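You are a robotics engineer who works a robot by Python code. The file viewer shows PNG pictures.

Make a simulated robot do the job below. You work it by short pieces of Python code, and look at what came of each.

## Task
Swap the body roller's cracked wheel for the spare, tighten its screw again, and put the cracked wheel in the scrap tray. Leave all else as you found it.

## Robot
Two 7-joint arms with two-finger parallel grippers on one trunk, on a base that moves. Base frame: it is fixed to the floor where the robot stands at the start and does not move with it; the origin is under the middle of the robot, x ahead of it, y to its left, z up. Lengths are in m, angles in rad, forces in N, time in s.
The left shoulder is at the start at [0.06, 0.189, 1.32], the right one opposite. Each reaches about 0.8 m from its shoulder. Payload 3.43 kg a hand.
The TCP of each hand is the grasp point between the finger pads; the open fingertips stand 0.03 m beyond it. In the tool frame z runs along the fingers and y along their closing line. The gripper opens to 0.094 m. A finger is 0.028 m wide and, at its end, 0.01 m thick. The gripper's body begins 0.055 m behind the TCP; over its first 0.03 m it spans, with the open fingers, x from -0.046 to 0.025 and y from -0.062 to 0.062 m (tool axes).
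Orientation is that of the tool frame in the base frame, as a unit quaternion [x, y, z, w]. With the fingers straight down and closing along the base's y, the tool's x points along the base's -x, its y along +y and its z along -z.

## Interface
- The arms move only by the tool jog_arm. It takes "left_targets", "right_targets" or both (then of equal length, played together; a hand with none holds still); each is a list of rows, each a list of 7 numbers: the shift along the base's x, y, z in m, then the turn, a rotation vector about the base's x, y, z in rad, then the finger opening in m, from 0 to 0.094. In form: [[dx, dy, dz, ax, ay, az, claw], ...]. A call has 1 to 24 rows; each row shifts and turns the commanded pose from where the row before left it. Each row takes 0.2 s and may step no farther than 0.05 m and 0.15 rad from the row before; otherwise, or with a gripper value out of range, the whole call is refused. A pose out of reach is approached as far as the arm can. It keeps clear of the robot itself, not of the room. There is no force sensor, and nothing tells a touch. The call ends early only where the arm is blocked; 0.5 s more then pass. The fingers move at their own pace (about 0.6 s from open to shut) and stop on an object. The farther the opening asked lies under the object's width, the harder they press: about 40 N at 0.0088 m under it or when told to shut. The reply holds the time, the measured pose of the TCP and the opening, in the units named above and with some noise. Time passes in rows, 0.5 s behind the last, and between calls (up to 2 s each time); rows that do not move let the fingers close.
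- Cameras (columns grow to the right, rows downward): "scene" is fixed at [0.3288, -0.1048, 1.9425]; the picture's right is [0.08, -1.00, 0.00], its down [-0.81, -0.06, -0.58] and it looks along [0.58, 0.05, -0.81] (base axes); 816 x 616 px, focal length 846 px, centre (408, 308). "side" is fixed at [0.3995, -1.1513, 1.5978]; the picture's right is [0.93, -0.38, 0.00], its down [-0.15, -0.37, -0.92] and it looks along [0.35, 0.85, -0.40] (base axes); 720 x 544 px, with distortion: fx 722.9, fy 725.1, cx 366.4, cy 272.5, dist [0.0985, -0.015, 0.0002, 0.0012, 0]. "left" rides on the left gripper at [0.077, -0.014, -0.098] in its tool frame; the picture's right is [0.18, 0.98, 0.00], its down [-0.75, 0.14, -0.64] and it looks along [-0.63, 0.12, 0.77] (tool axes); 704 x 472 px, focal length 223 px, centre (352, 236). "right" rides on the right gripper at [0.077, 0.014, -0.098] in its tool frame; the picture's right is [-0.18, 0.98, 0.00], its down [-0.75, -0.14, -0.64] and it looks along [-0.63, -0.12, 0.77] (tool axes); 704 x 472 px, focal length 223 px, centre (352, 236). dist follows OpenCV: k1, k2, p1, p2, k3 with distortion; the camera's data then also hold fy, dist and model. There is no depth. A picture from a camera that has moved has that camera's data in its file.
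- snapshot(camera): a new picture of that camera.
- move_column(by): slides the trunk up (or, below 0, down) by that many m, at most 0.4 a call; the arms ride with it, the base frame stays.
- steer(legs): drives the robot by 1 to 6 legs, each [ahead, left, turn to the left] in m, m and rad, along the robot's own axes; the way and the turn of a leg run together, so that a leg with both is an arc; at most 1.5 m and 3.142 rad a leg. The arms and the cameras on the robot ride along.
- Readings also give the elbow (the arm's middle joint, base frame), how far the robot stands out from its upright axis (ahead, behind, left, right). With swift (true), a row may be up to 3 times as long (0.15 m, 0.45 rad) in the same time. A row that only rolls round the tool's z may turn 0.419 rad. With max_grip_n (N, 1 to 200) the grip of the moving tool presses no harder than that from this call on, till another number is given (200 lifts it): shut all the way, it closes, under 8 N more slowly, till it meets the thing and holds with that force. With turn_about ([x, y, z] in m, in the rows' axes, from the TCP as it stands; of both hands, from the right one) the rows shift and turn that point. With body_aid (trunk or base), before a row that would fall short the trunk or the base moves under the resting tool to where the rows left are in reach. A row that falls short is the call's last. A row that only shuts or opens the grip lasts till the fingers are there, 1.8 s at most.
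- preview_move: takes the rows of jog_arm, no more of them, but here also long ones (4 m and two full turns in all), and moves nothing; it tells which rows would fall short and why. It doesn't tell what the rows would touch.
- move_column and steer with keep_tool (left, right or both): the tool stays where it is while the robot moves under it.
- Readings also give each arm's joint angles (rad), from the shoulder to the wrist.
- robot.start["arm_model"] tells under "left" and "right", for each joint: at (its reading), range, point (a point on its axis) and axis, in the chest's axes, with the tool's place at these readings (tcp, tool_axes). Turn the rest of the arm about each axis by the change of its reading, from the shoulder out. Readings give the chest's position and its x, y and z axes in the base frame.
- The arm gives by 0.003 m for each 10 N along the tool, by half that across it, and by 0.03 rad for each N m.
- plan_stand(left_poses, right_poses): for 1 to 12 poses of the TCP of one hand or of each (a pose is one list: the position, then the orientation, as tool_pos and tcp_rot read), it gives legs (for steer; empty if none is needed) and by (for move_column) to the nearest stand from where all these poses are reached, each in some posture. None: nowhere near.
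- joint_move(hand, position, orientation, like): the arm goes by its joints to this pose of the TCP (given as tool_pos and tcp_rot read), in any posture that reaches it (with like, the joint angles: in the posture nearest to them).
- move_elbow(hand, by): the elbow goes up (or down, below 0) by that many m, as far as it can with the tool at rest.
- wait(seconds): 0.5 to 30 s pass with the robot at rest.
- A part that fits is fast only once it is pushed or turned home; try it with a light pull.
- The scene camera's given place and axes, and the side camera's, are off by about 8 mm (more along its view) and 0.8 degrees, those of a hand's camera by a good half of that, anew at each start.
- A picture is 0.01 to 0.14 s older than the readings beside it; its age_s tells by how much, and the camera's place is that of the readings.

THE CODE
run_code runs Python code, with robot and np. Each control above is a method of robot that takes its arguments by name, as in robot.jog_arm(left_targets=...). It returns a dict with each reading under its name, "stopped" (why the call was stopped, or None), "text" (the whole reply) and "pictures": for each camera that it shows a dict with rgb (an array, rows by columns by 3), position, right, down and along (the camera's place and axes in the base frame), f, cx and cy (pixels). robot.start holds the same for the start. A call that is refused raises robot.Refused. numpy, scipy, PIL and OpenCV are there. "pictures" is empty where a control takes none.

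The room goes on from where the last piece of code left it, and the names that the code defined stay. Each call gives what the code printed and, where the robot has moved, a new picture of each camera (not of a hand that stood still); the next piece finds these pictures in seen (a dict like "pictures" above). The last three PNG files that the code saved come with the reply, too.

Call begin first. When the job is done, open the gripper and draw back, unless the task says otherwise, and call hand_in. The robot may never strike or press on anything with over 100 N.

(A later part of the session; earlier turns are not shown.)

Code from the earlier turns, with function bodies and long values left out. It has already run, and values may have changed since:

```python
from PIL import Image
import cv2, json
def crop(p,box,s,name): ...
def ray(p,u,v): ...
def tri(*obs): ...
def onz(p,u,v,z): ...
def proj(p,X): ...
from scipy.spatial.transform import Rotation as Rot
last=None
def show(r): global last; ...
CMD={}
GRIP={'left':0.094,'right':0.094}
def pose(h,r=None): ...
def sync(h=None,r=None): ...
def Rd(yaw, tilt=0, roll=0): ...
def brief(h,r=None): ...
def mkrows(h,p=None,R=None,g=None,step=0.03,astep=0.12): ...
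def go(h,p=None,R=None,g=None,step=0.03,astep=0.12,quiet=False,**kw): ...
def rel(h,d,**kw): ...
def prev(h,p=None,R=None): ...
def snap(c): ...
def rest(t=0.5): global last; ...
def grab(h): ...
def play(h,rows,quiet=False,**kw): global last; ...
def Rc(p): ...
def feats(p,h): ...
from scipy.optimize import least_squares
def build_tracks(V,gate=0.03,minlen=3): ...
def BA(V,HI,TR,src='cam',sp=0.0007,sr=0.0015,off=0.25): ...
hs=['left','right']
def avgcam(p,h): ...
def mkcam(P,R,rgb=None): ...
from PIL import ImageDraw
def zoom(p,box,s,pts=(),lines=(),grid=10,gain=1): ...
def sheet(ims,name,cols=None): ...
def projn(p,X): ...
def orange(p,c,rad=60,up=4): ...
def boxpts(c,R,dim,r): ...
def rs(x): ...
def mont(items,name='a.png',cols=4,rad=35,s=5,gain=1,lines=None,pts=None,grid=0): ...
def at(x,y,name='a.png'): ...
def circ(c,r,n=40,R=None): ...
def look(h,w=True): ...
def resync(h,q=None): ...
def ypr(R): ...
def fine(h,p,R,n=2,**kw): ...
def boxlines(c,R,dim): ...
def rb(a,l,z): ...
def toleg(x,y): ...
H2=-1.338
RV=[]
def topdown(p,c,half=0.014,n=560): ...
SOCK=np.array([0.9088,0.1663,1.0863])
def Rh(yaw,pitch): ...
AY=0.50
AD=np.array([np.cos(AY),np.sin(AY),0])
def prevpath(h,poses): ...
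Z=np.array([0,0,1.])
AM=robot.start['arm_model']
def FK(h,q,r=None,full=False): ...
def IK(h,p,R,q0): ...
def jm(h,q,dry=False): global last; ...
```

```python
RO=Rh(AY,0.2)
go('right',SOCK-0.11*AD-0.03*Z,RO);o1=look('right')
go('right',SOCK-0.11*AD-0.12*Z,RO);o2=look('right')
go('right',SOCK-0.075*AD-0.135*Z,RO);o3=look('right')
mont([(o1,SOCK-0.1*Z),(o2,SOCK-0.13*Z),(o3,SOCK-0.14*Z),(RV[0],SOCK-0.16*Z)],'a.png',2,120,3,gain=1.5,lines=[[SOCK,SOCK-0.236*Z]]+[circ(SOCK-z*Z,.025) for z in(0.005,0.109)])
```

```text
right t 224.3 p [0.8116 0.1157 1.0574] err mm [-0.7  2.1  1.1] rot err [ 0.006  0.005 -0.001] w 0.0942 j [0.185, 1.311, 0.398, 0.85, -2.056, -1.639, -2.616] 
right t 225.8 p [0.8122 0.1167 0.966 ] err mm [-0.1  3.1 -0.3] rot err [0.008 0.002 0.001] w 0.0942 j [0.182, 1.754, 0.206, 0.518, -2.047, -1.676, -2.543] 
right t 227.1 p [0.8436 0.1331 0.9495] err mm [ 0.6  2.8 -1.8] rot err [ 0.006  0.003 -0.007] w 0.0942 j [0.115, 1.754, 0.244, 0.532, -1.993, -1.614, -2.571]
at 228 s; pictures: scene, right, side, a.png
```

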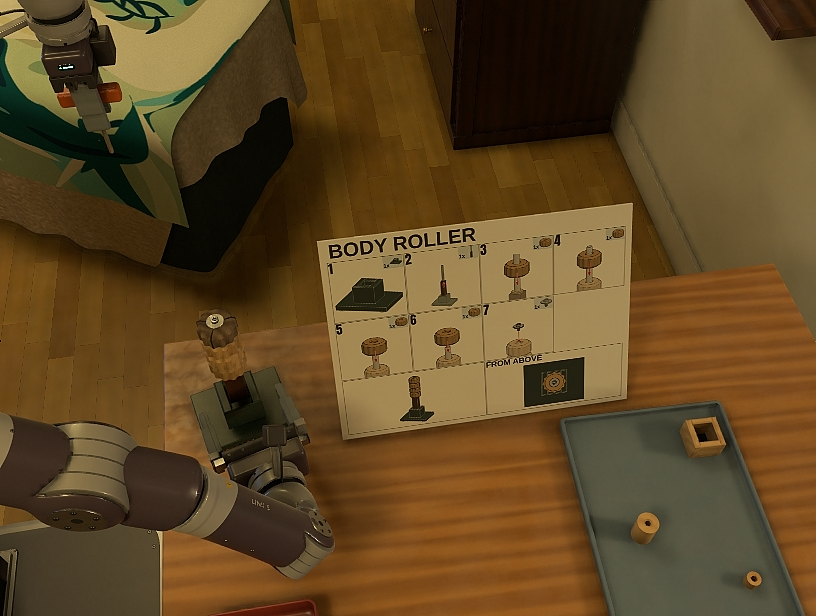

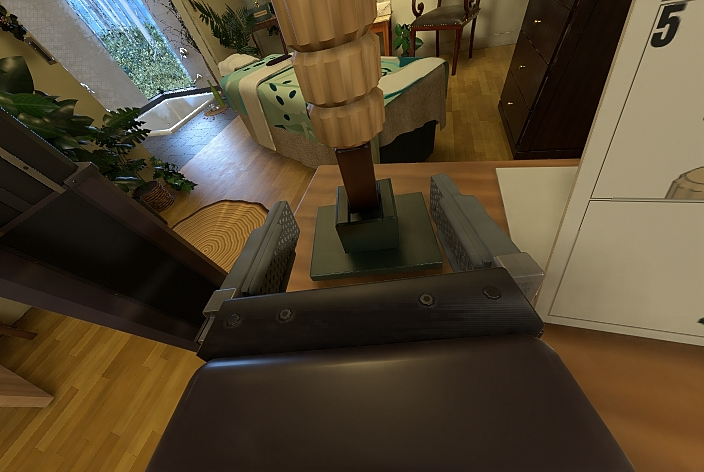

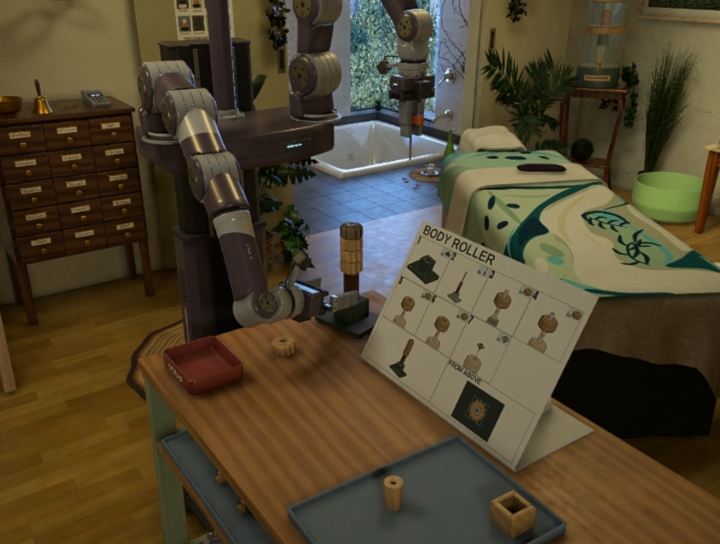

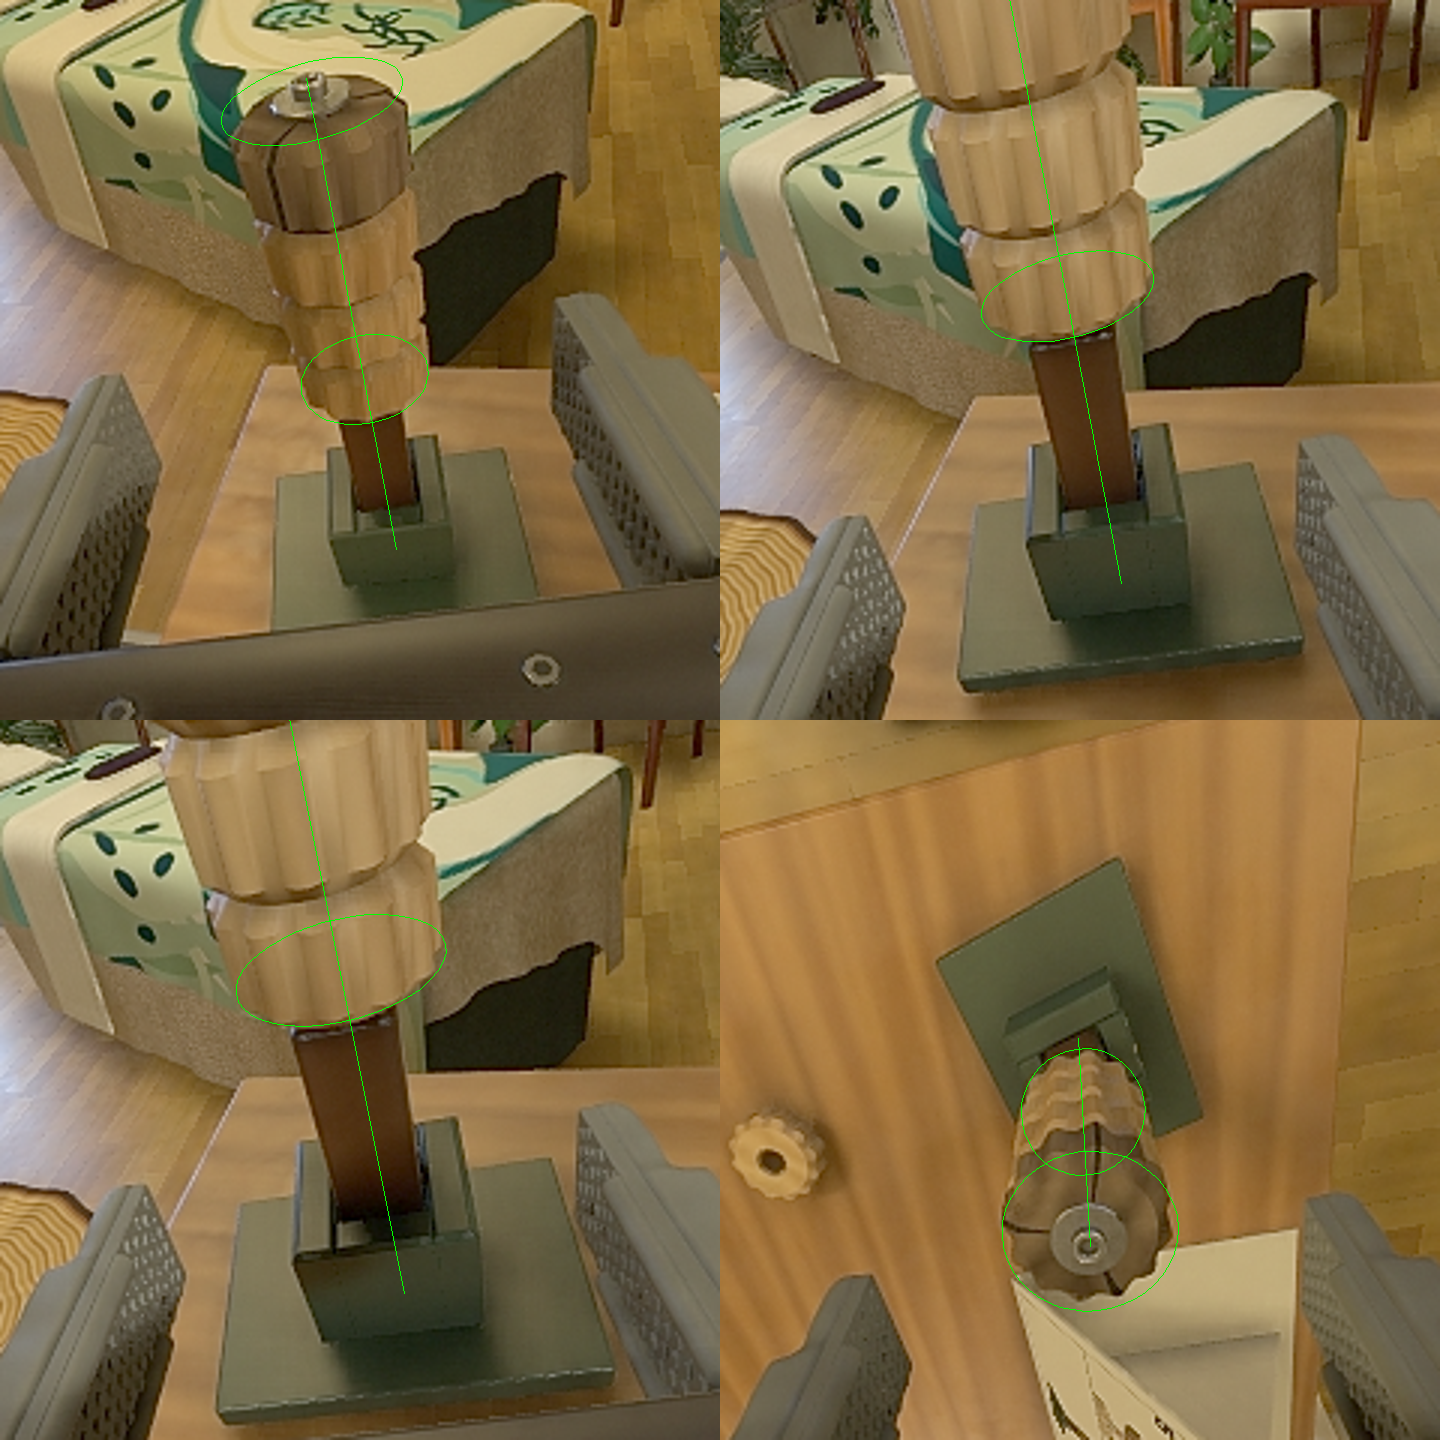

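```python
for n,pp in {'blockFL':[(330,533),(1027,541),(294,1256),(1004,1039)],'blockFR':[(451,521),(1186,523),(480,1230)],'blockBL':[(328,449),(1030,447),(298,1141),(1115,987)],'blockBR':[(437,436),(1169,424),(458,1118)],
  'plateBL':[(277,478),(974,505),(241,1204),(1120,858)],'plateBR':[(503,448),(1254,463),(552,1159),(1202,1119)],'plateFL':[(959,679),(218,1410),(937,962)],'handleTL':[(1031,346),(292,1032)],'handleTR':[(1113,336),(396,1018)]}.items():
    print(n,*tri(*[at(*x) for x in pp]))
OBS=SOCK-0.012*AD-0.065*Z
go('right',SOCK-0.075*AD-0.065*Z);go('right',OBS,step=0.02)
prevpath('left',[(SOCK+0.13*Z,Rd(H2)),(SOCK+0.085*Z,Rd(H2))])
o4=look('right')
```

```text
blockFL [0.8727 0.178  0.91  ] [0.0015, 0.0006, 0.0006, 0.0005]
blockFR [0.9042 0.1327 0.9   ] [0.0004, 0.0005, 0.0007]
blockBL [0.9211 0.2024 0.908 ] [0.0005, 0.0008, 0.0013, 0.0021]
blockBR [0.9429 0.1531 0.9092] [0.0004, 0.0003, 0.0006]
plateBL [0.9232 0.246  0.864 ] [0.0004, 0.001, 0.0006, 0.0007]
plateBR [0.9807 0.1307 0.8642] [0.0007, 0.0002, 0.0011, 0.0007]
plateFL [0.8361 0.2013 0.8634] [0.0001, 0.0001, 0.0]
handleTL [0.871  0.1558 0.9847] [0.0002, 0.0002]
handleTR [0.9044 0.151  0.9679] [0.0, 0.0]
right t 228.5 p [0.8437 0.133  1.0193] err mm [ 0.7  2.7 -2. ] rot err [ 0.003  0.007 -0.005] w 0.0942 j [0.113, 1.382, 0.436, 0.791, -1.993, -1.578, -2.642] 
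right t 229.8 p [0.9002 0.1612 1.02  ] err mm [ 1.9  0.7 -1.3] rot err [ 0.004  0.007 -0.002] w 0.0942 j [-0.017, 1.312, 0.504, 0.859, -1.878, -1.497, -2.686] 
every row is in reach
at 230 s; pictures: scene, right, side
```

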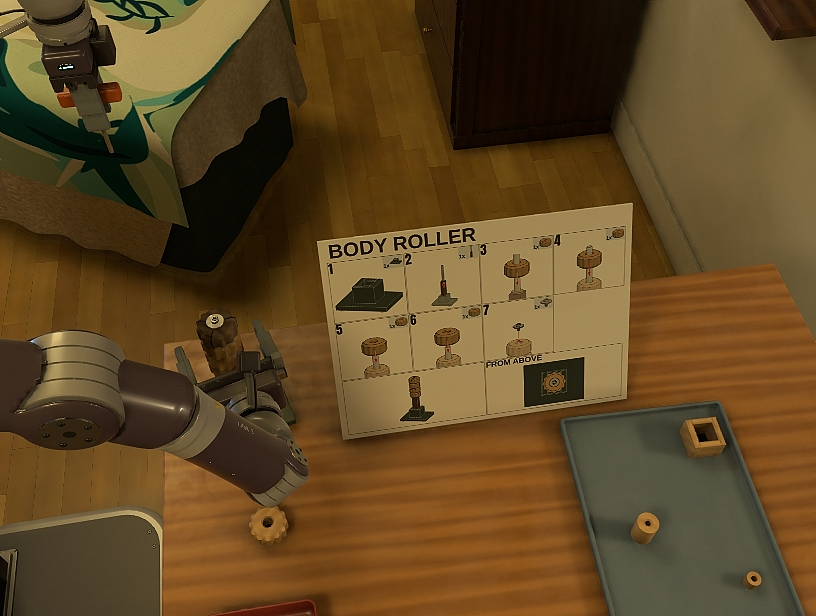

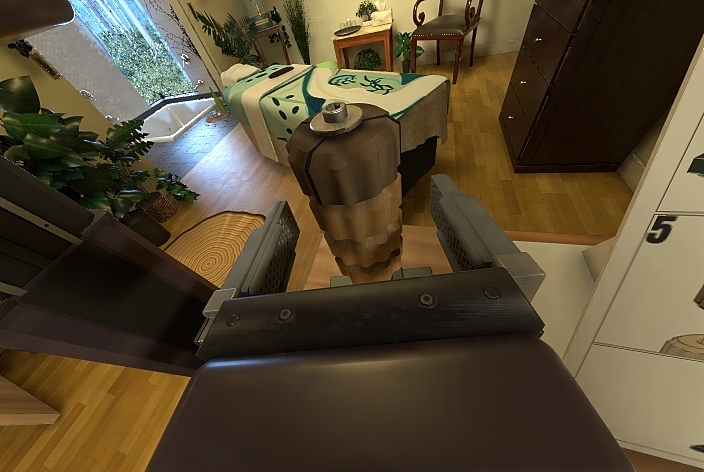

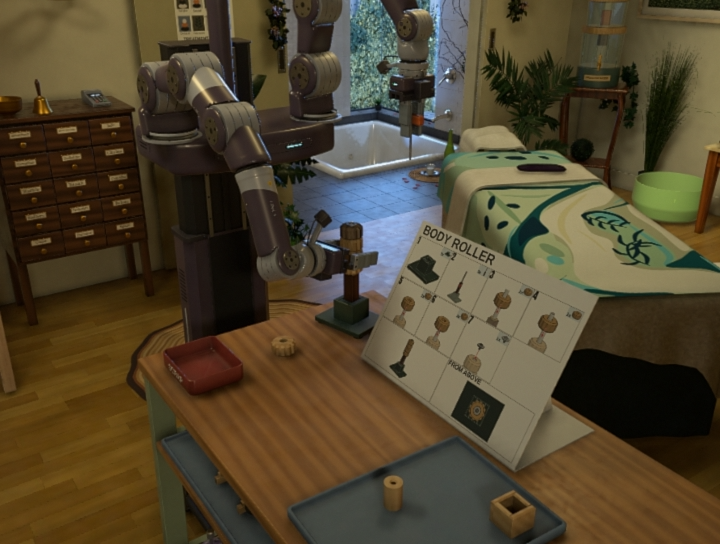

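```python
KL=0.0855
go('left',SOCK+0.15*Z+[0.03,0.02,0],Rd(H2))
fine('left',SOCK+(KL+0.012)*Z,Rd(H2),step=0.015)
KV=[]
for dy in [0,-0.26,-0.52,-0.785,-1.57,-2.356,-3.14]:
    go('left',R=Rd(H2+dy),quiet=True);a=look('left');b=look('right',False);KV.append((a,b));print(dy,(a['tp']-SOCK)*1e3,ypr(a['tR']),last['left_joint angles'])
mont([(b,SOCK+0.012*Z) for a,b in KV],'a.png',4,44,4,gain=1.3)
mont([(a,(353,172)) for a,b in KV],'b.png',4,22,8,gain=1.3)
```

```text
left t 232.4 p [0.9396 0.1877 1.2354] err mm [ 0.8  1.4 -0.9] rot err [0.    0.    0.003] w 0.0214 j [-0.33, 0.407, 0.117, 1.73, -0.002, 0.887, 0.328] 
left at [0.9085 0.1655 1.1845] err [-0.3 -0.8  0.7] yaw,lean [-1.3353  0.0005  0.0032]
0 [-0.2843 -0.7741 98.1879] [-1.3353  0.0005  0.0032] [-0.394, 0.55, 0.152, 1.639, 0.0, 0.801, 0.393]
-0.26 [-0.3082  0.2867 98.7428] [-1.5902  0.002   0.0067] [-0.396, 0.55, 0.155, 1.635, -0.002, 0.806, 0.141]
-0.52 [ 0.5951 -0.6467 98.7125] [-1.8546  0.0016  0.0029] [-0.396, 0.546, 0.159, 1.634, -0.003, 0.799, -0.122]
-0.785 [-1.2546 -0.3423 98.1321] [-2.1186  0.0019  0.0046] [-0.398, 0.546, 0.162, 1.63, -0.003, 0.805, -0.384]
-1.57 [-0.3937  0.2735 97.6791] [-2.9031  0.0052  0.0011] [-0.398, 0.541, 0.173, 1.625, -0.007, 0.803, -1.164]
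-2.356 [ 1.1098  0.4537 97.8192] [ 2.5922  0.0001 -0.0018] [-0.396, 0.532, 0.183, 1.625, -0.002, 0.798, -1.96]
-3.14 [ 0.6188 -0.7118 97.4714] [ 1.809   0.0033 -0.0018] [-0.398, 0.529, 0.192, 1.618, -0.005, 0.801, -2.74]
at 249 s; pictures: scene, left, side, a.png, b.png
```

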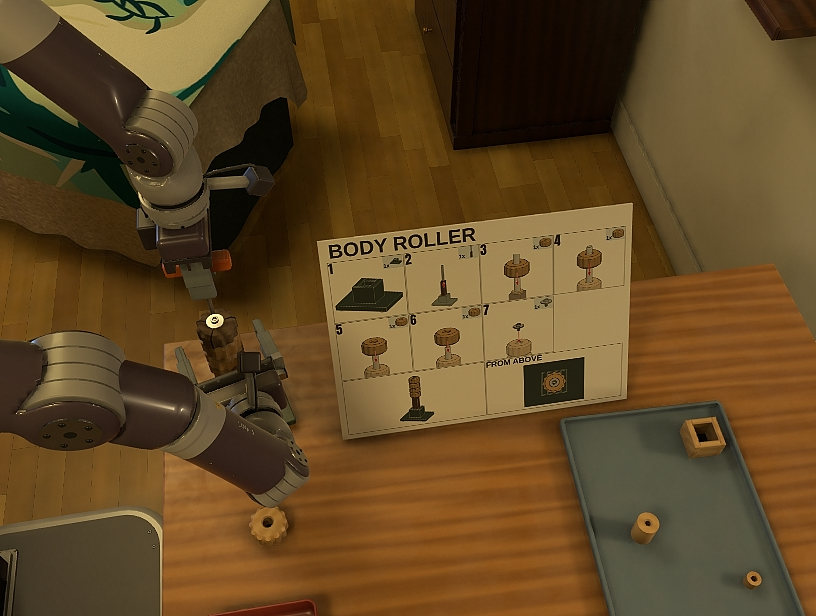

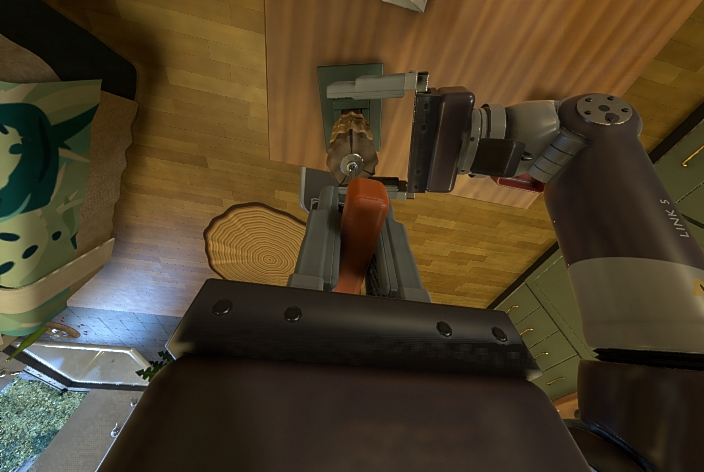

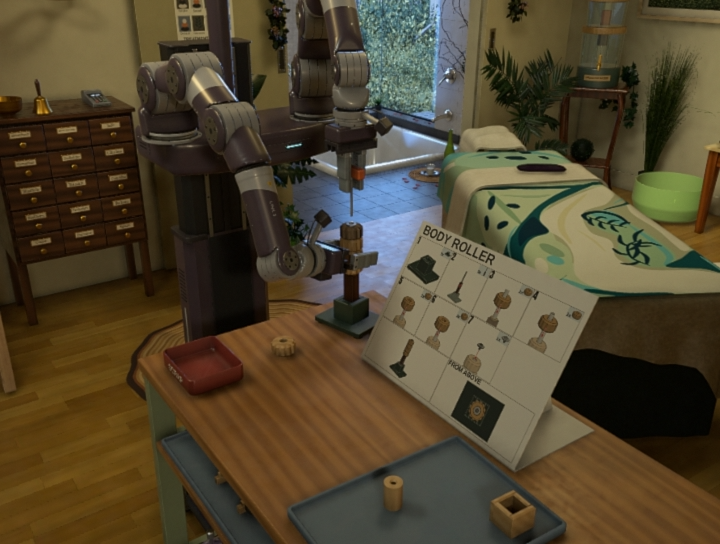

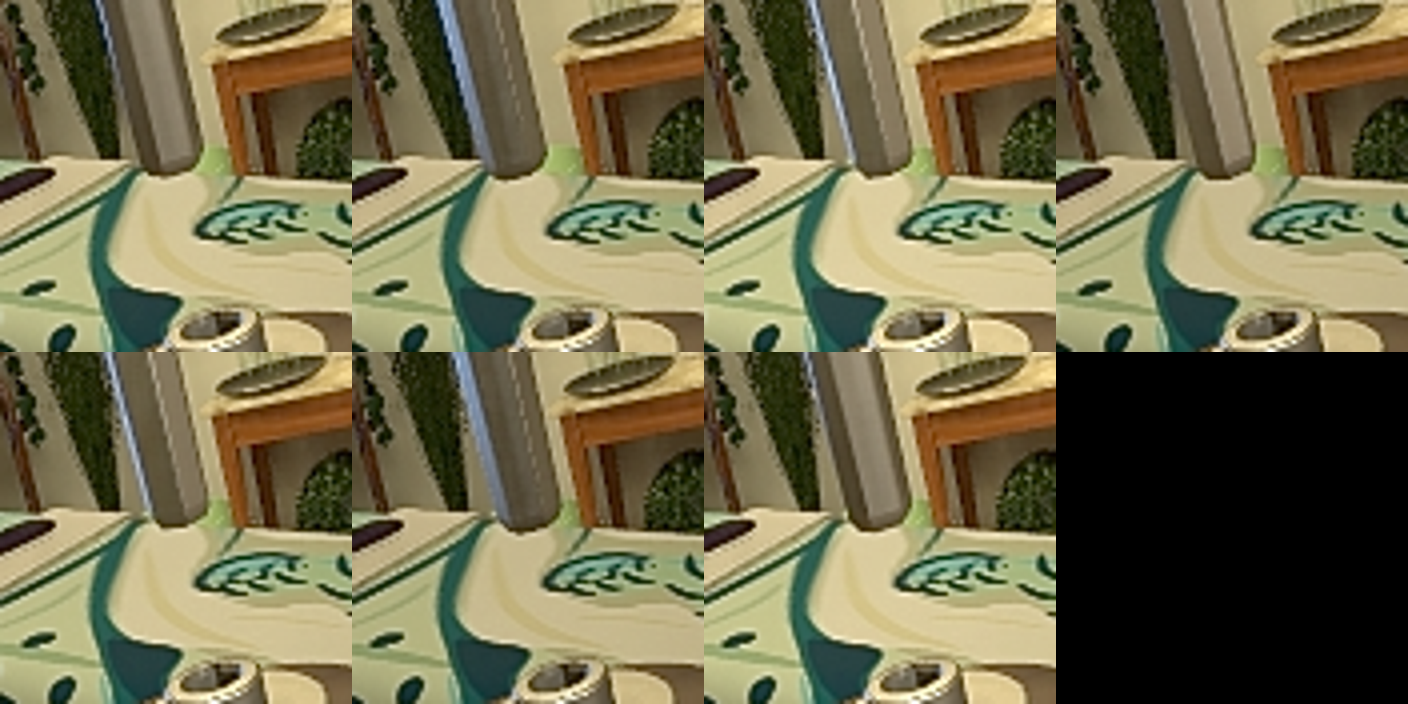

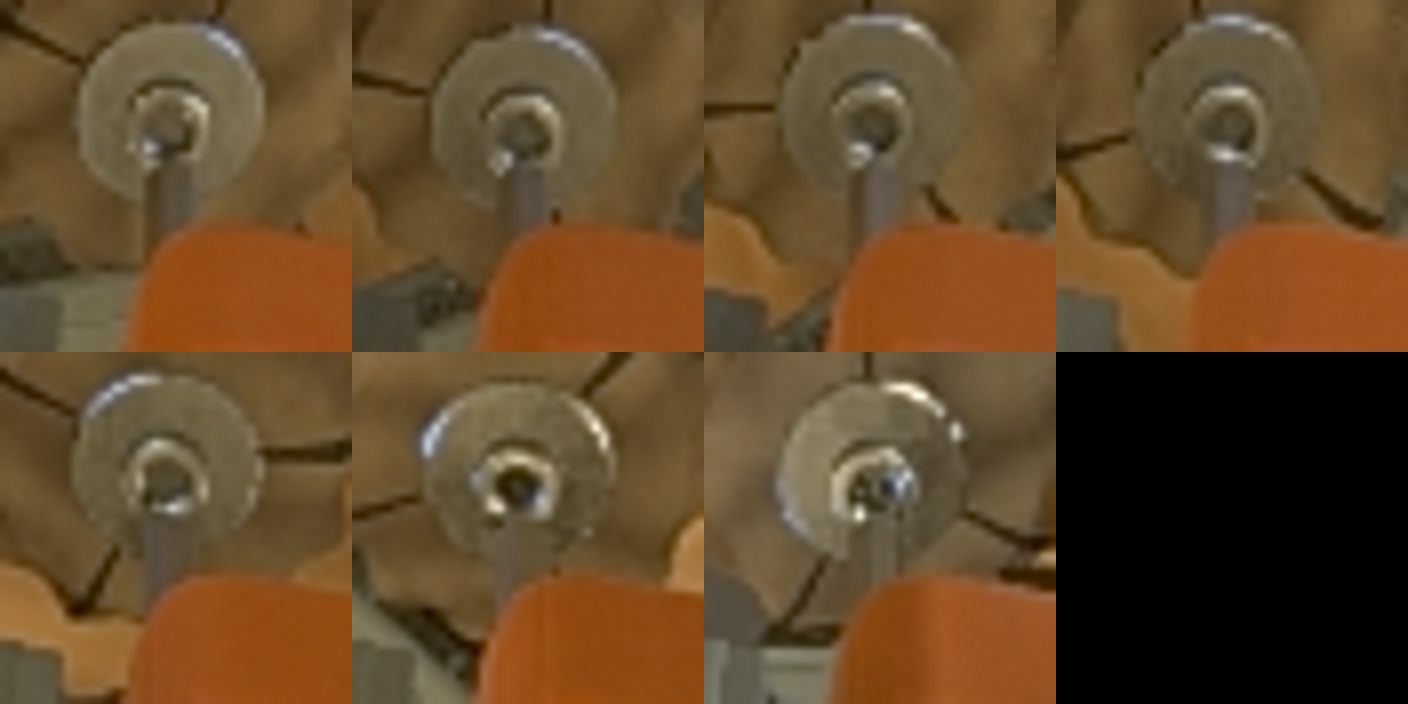

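```python
def remap(p,W,gain=1.3):
    uv=projn(p,W)-0.5
    im=cv2.remap(p['rgb'],uv[...,0].astype('f4'),uv[...,1].astype('f4'),cv2.INTER_CUBIC)
    return Image.fromarray((255*(im/255.)**(1/gain)).astype(np.uint8))
def axes(p,c):
    d=np.array(c)-p['position'];d[2]=0;d/=np.linalg.norm(d);return d,np.array([d[1],-d[0],0])
def ticks(im,half,n):
    d=ImageDraw.Draw(im);k=n/(2*half*1e3)
    for m in range(-int(half*1e3),int(half*1e3)+1):
        L=10 if m%5==0 else 4;x=n/2+m*k
        d.line([x,n-L,x,n],fill='yellow');d.line([x,0,x,L],fill='yellow');d.line([0,x,L,x],fill='yellow')
    for y in range(0,n,12): d.line([n/2,y,n/2,y+3],fill='cyan');d.line([y,n/2,y+3,n/2],fill='cyan')
    return im
def sideview(p,c,half=0.015,n=600,gain=1.3):
    d,rt=axes(p,c);g=np.linspace(-half,half,n);X,Y=np.meshgrid(g,-g)
    return ticks(remap(p,np.array(c)+X[...,None]*rt+Y[...,None]*Z,gain),half,n)
def planview(p,c,half=0.015,n=600,gain=1.3):
    d,rt=axes(p,c);g=np.linspace(-half,half,n);X,Y=np.meshgrid(g,-g)
    return ticks(remap(p,np.array(c)+X[...,None]*rt+Y[...,None]*d,gain),half,n)
def both(c=None,name='a.png'):
    c=SOCK if c is None else c
    a=look('left');b=look('right',False)
    print('L tcp-SOCK',np.round((a['tp']-SOCK)*1e3,1),'cmd',np.round((CMD['left'][0]-SOCK)*1e3,1),'yaw deg',np.degrees(ypr(a['tR'])[0]).round(1),'lean',ypr(a['tR'])[1:],'j7',last['left_joint angles'][6],'w',last['left_gripper_width'])
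    if name:
        print('img right: R',axes(b,c)[1][:2],'L',axes(a,c)[1][:2]);sheet([sideview(b,c),planview(a,c)],name)
    return a,b
Y0=np.radians(116)
go('left',SOCK+(KL+0.004)*Z,Rd(Y0),step=0.004)
a,b=both()
```

```text
left t 249.4 p [0.9089 0.1655 1.176 ] err mm [ 0.1 -0.8  0.2] rot err [ 0.002 -0.004  0.003] w 0.0214 j [-0.396, 0.541, 0.202, 1.614, -0.003, 0.784, -2.522] 
L tcp-SOCK [ 0.6 -0.1 89.4] cmd [ 0.   0.  89.5] yaw deg 116.1 lean [0.0036 0.0029] j7 -2.524 w 0.0214
img right: R [ 0.5731 -0.8195] L [0.7941 0.6077]
at 250 s; pictures: scene, left, side, a.png
```

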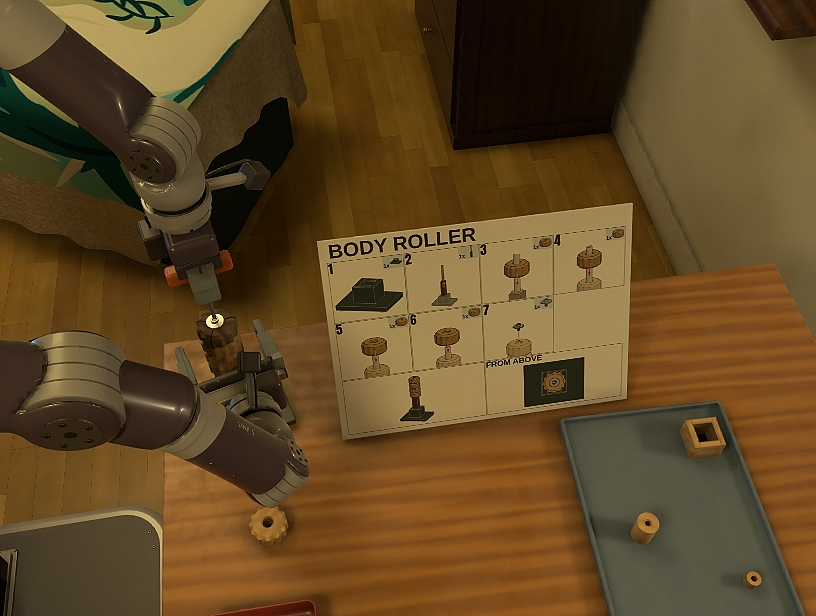

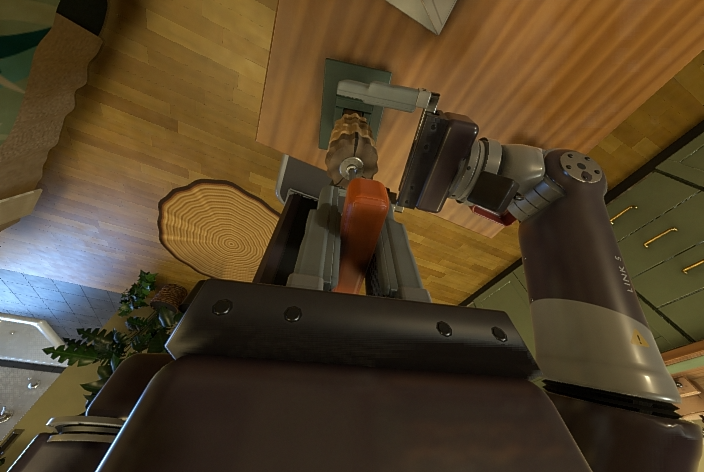

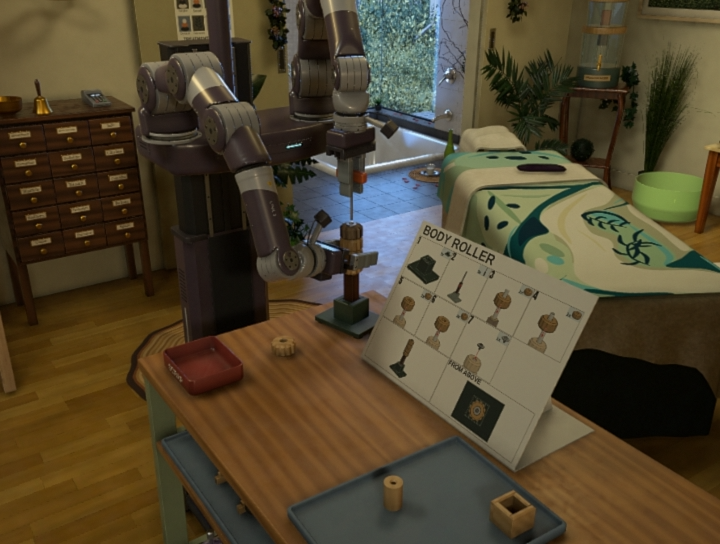

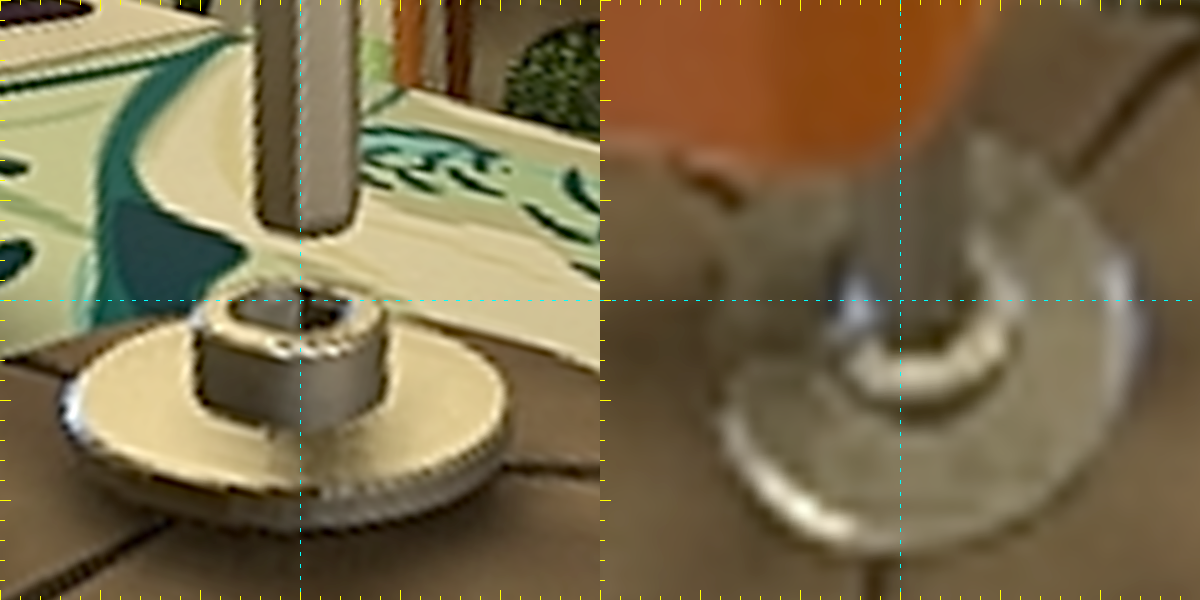

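```python
rel('left',[0.00014,0.0011,-0.003]);a,b=both()
```

```text
left t 250.3 p [0.9102 0.1666 1.173 ] err mm [ 1.3 -0.8  0.2] rot err [ 0.003 -0.002 -0.   ] w 0.0214 j [-0.398, 0.545, 0.208, 1.616, -0.003, 0.777, -2.524] 
L tcp-SOCK [ 0.7  0.6 86.5] cmd [ 0.1  1.1 86.5] yaw deg 116.0 lean [0.0011 0.0023] j7 -2.524 w 0.0214
img right: R [ 0.5718 -0.8204] L [0.7893 0.614 ]
at 251 s; pictures: scene, left, side, a.png
```

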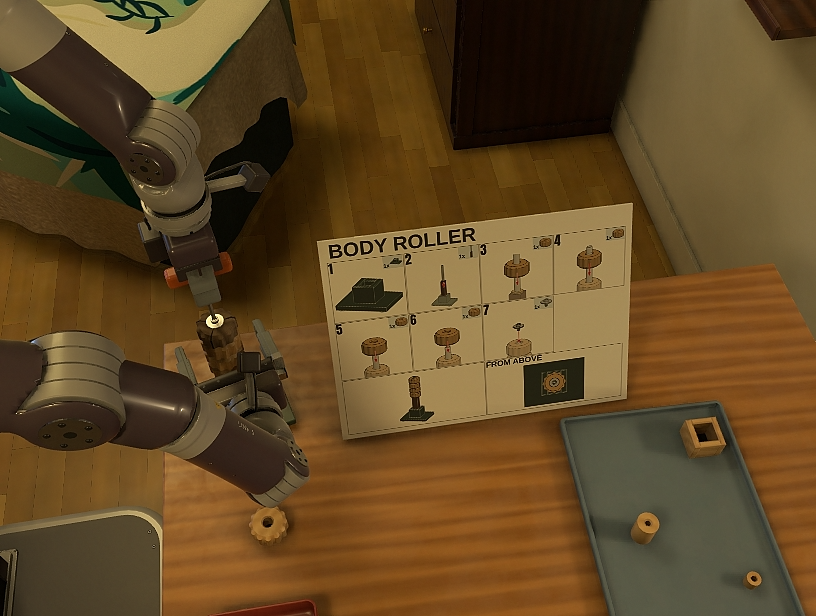

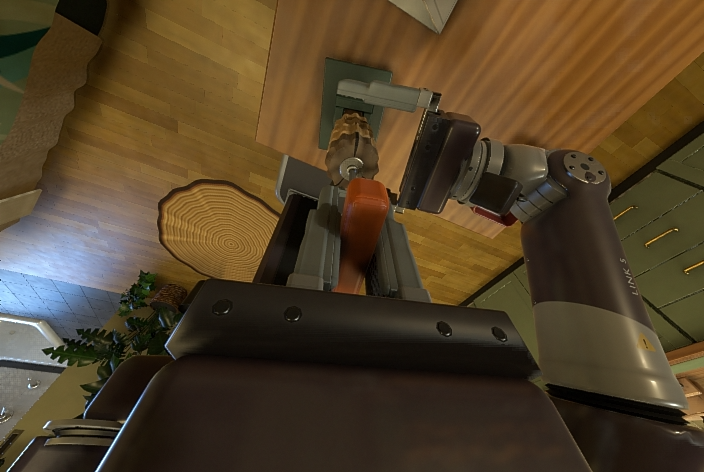

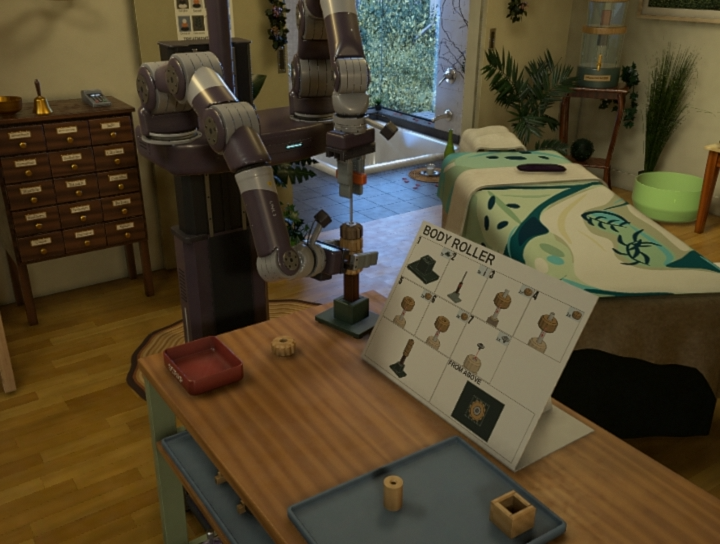

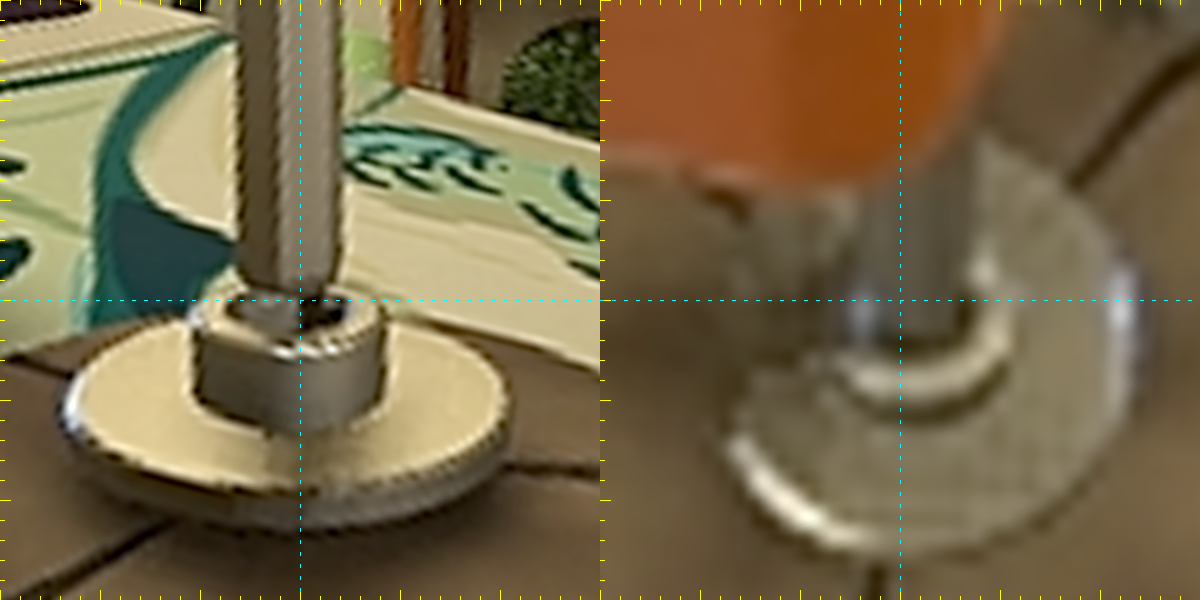

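```python
ims=[]
for d in ([0.0001,0.0001,-0.003],[0,0,-0.002],[0,0,-0.002]):
    rel('left',d,step=0.0015,quiet=True);a,b=both(name=None);ims.append(sideview(b,SOCK,0.015,450));ims.append(planview(a,SOCK,0.015,450))
sheet(ims[0::2]+ims[1::2],'a.png',3)
```

```text
L tcp-SOCK [ 0.8  1.5 84.2] cmd [ 0.2  1.2 83.5] yaw deg 115.9 lean [0.0019 0.0026] j7 -2.524 w 0.0214
L tcp-SOCK [ 0.4  1.5 82.7] cmd [ 0.2  1.2 81.5] yaw deg 116.0 lean [0.0036 0.0012] j7 -2.524 w 0.0214
L tcp-SOCK [ 0.1  1.6 81.6] cmd [ 0.2  1.2 79.5] yaw deg 116.0 lean [ 0.0046 -0.0003] j7 -2.522 w 0.0214
at 254 s; pictures: scene, left, side, a.png
```

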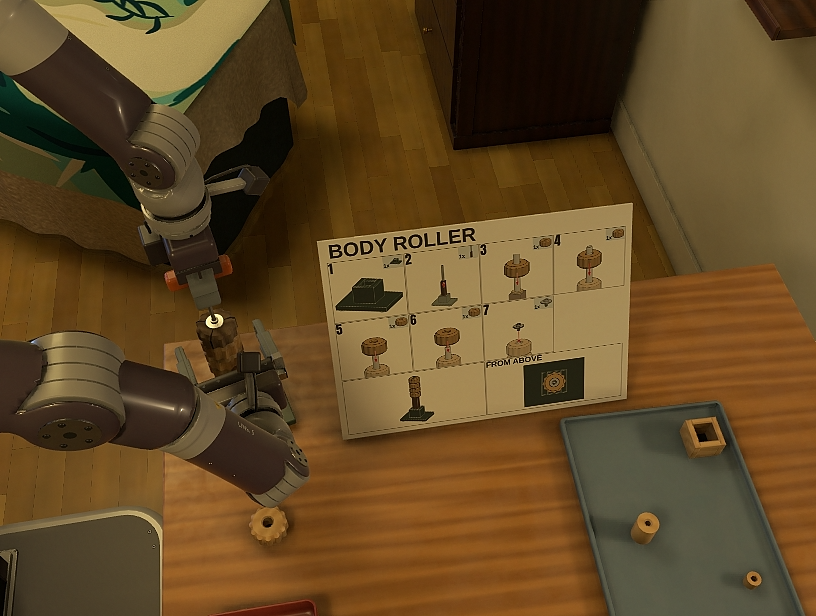

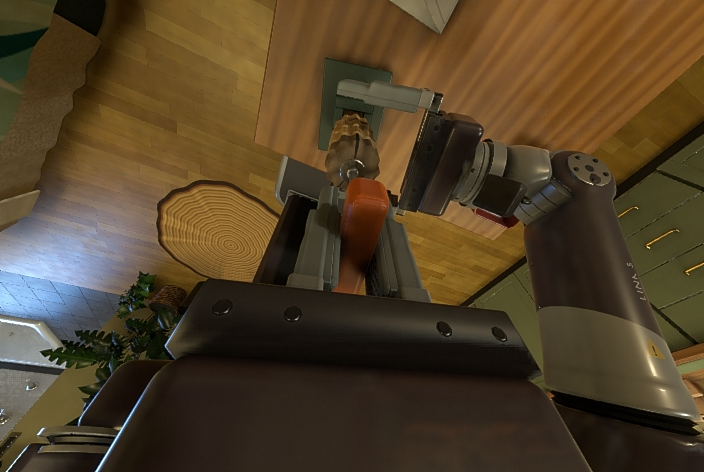

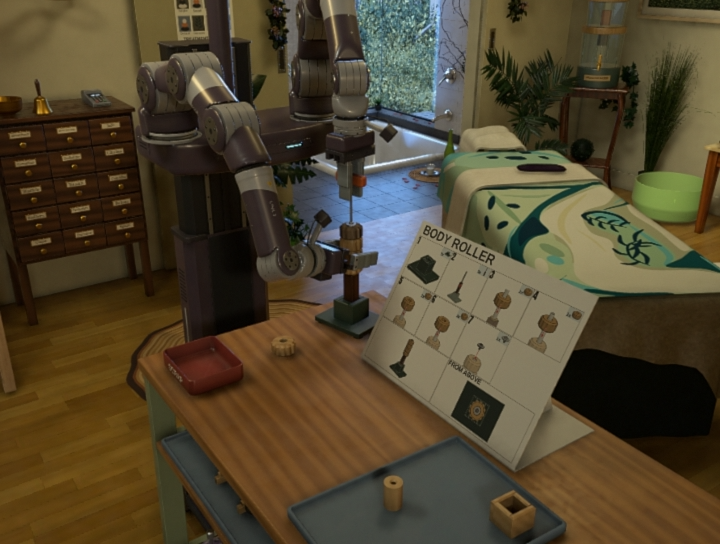

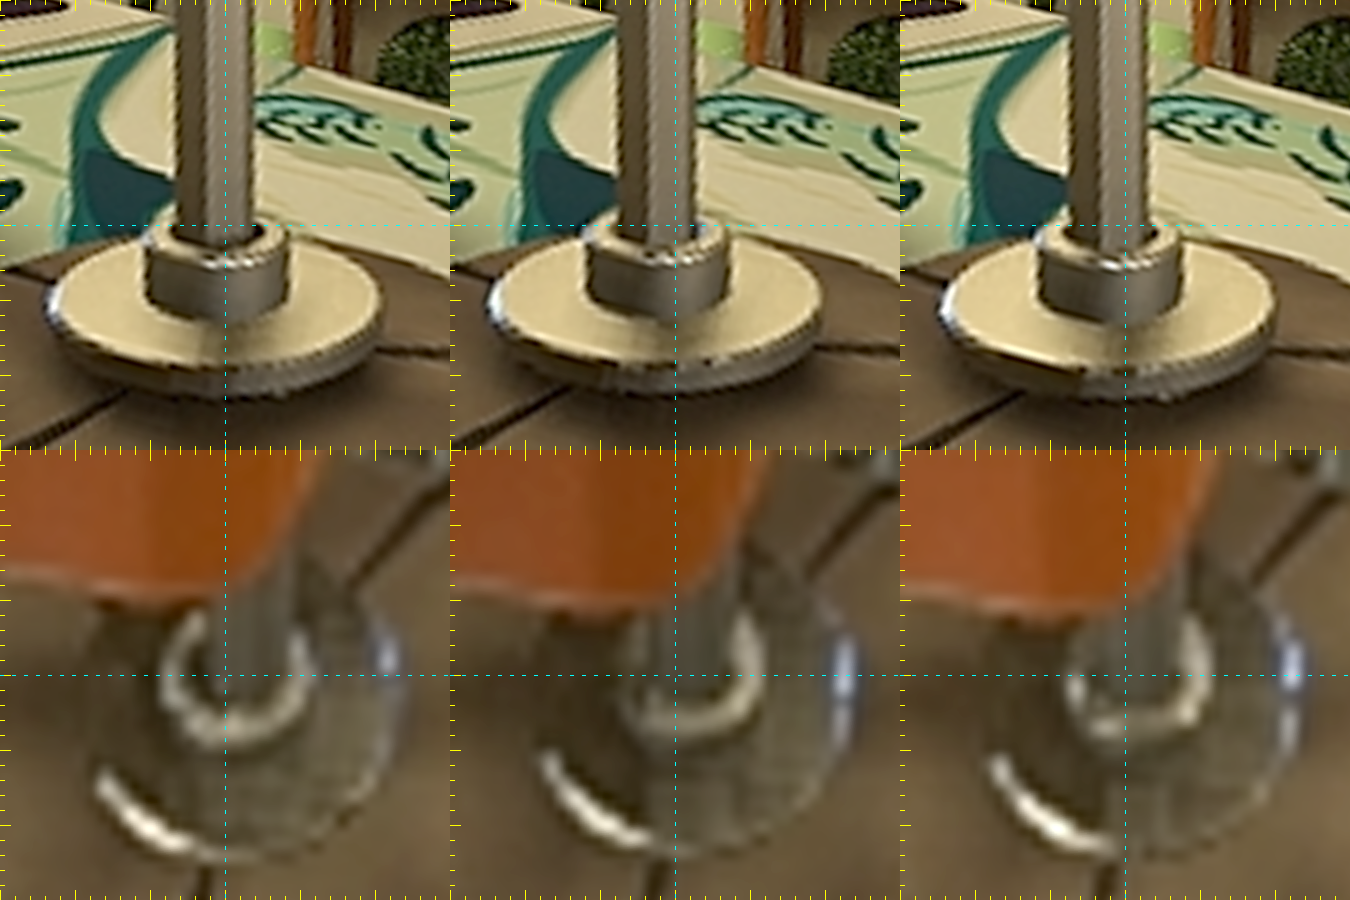

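```python
AY=0.468;AD=np.array([np.cos(AY),np.sin(AY),0]);AN=np.array([-AD[1],AD[0],0]);RO=Rh(AY,0.2)
HOLD=np.r_[SOCK[:2],0.943]-0.008*AD
go('right',np.r_[HOLD[:2],0.99],RO,step=0.015)
hq=fine('right',HOLD,RO,step=0.015)
Hc=np.r_[SOCK[:2],0.94]
mont([(hq,Hc)],'a.png',1,110,5,gain=1.7,lines=boxlines(Hc,Rot.from_euler('z',AY),[.026,.026,.064]))
```

```text
right t 255.3 p [0.9022 0.1629 0.9882] err mm [ 0.5  0.2 -1.8] rot err [ 0.003  0.002 -0.001] w 0.0942 j [-0.021, 1.421, 0.485, 0.789, -1.845, -1.482, -2.7] 
right at [0.9012 0.1611 0.9427] err [-0.4 -1.6 -0.3] yaw,lean [-2.6529  0.8717  0.4469]
at 260 s; pictures: scene, right, side, a.png
```

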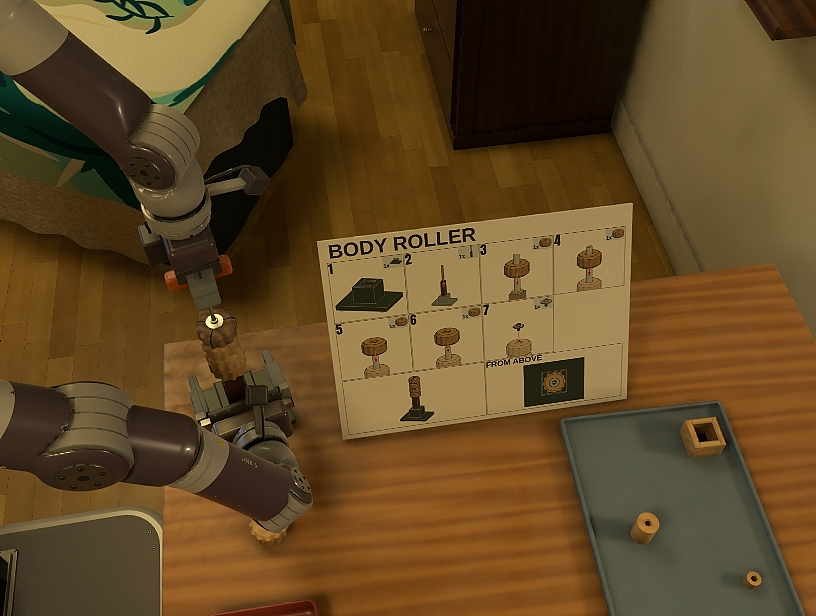

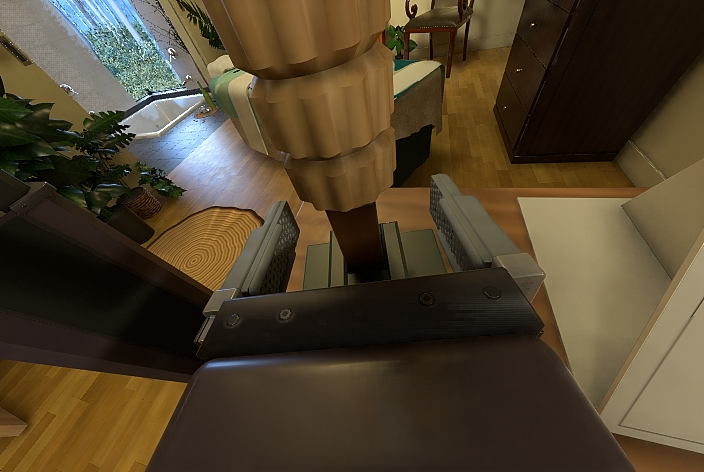

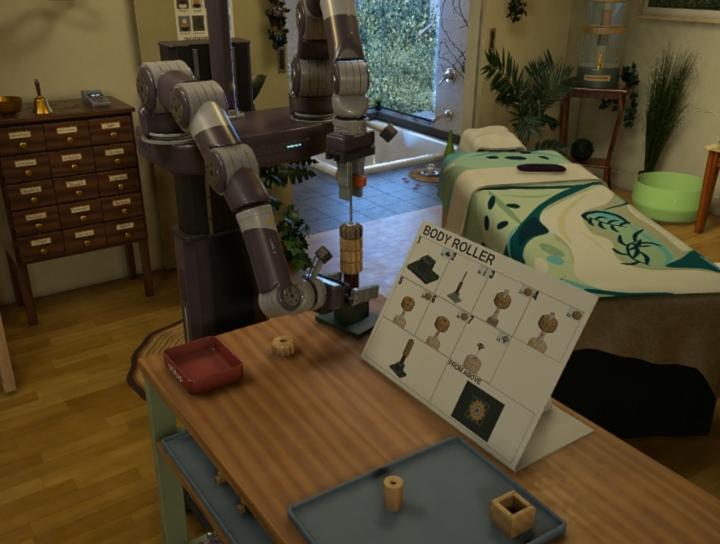

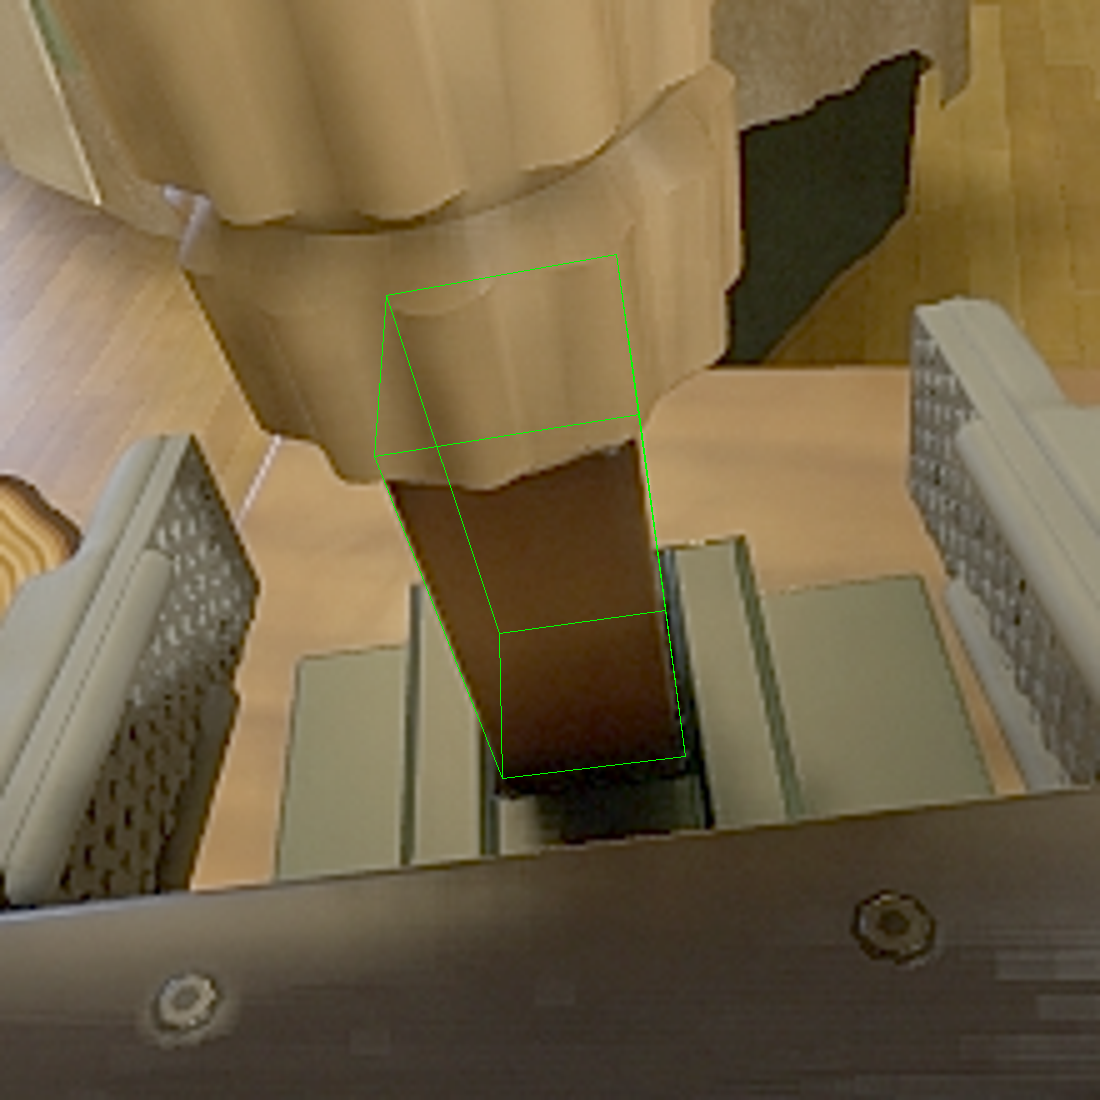

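```python
rel('right',0.0011*AN,g=0.04);q=look('right');print((q['tp']-HOLD)*1e3)
go('right',g=0.0,max_grip_n=8)
go('right',g=0.0,max_grip_n=200)
a,b=both(name=None);print((b['tp']-HOLD)*1e3)
sheet([zoom(b,(250,120,470,300),4,gain=1.6,grid=0),planview(a,SOCK,0.02,720)],'a.png')
```

```text
right t 260.9 p [0.9022 0.1628 0.9432] err mm [ 1.  -0.9  0.2] rot err [-0.007 -0.001  0.006] w 0.0691 j [-0.019, 1.655, 0.372, 0.609, -1.859, -1.496, -2.655] 
[-0.6057 -0.4469  0.0461]
right t 263.1 p [0.9019 0.1632 0.9433] err mm [ 0.7 -0.5  0.3] rot err [-0.007 -0.001  0.006] w 0.0303 j [-0.019, 1.655, 0.372, 0.609, -1.859, -1.497, -2.655] 
right t 263.8 p [0.9019 0.1631 0.9433] err mm [ 0.7 -0.6  0.3] rot err [-0.004 -0.001  0.006] w 0.0297 j [-0.019, 1.656, 0.372, 0.609, -1.859, -1.497, -2.655] 
L tcp-SOCK [ 0.1  1.7 81.5] cmd [ 0.2  1.2 79.5] yaw deg 116.0 lean [ 0.0037 -0.0004] j7 -2.522 w 0.0214
[-0.2936  0.4182 -0.4055]
at 264 s; pictures: scene, right, side, a.png
```

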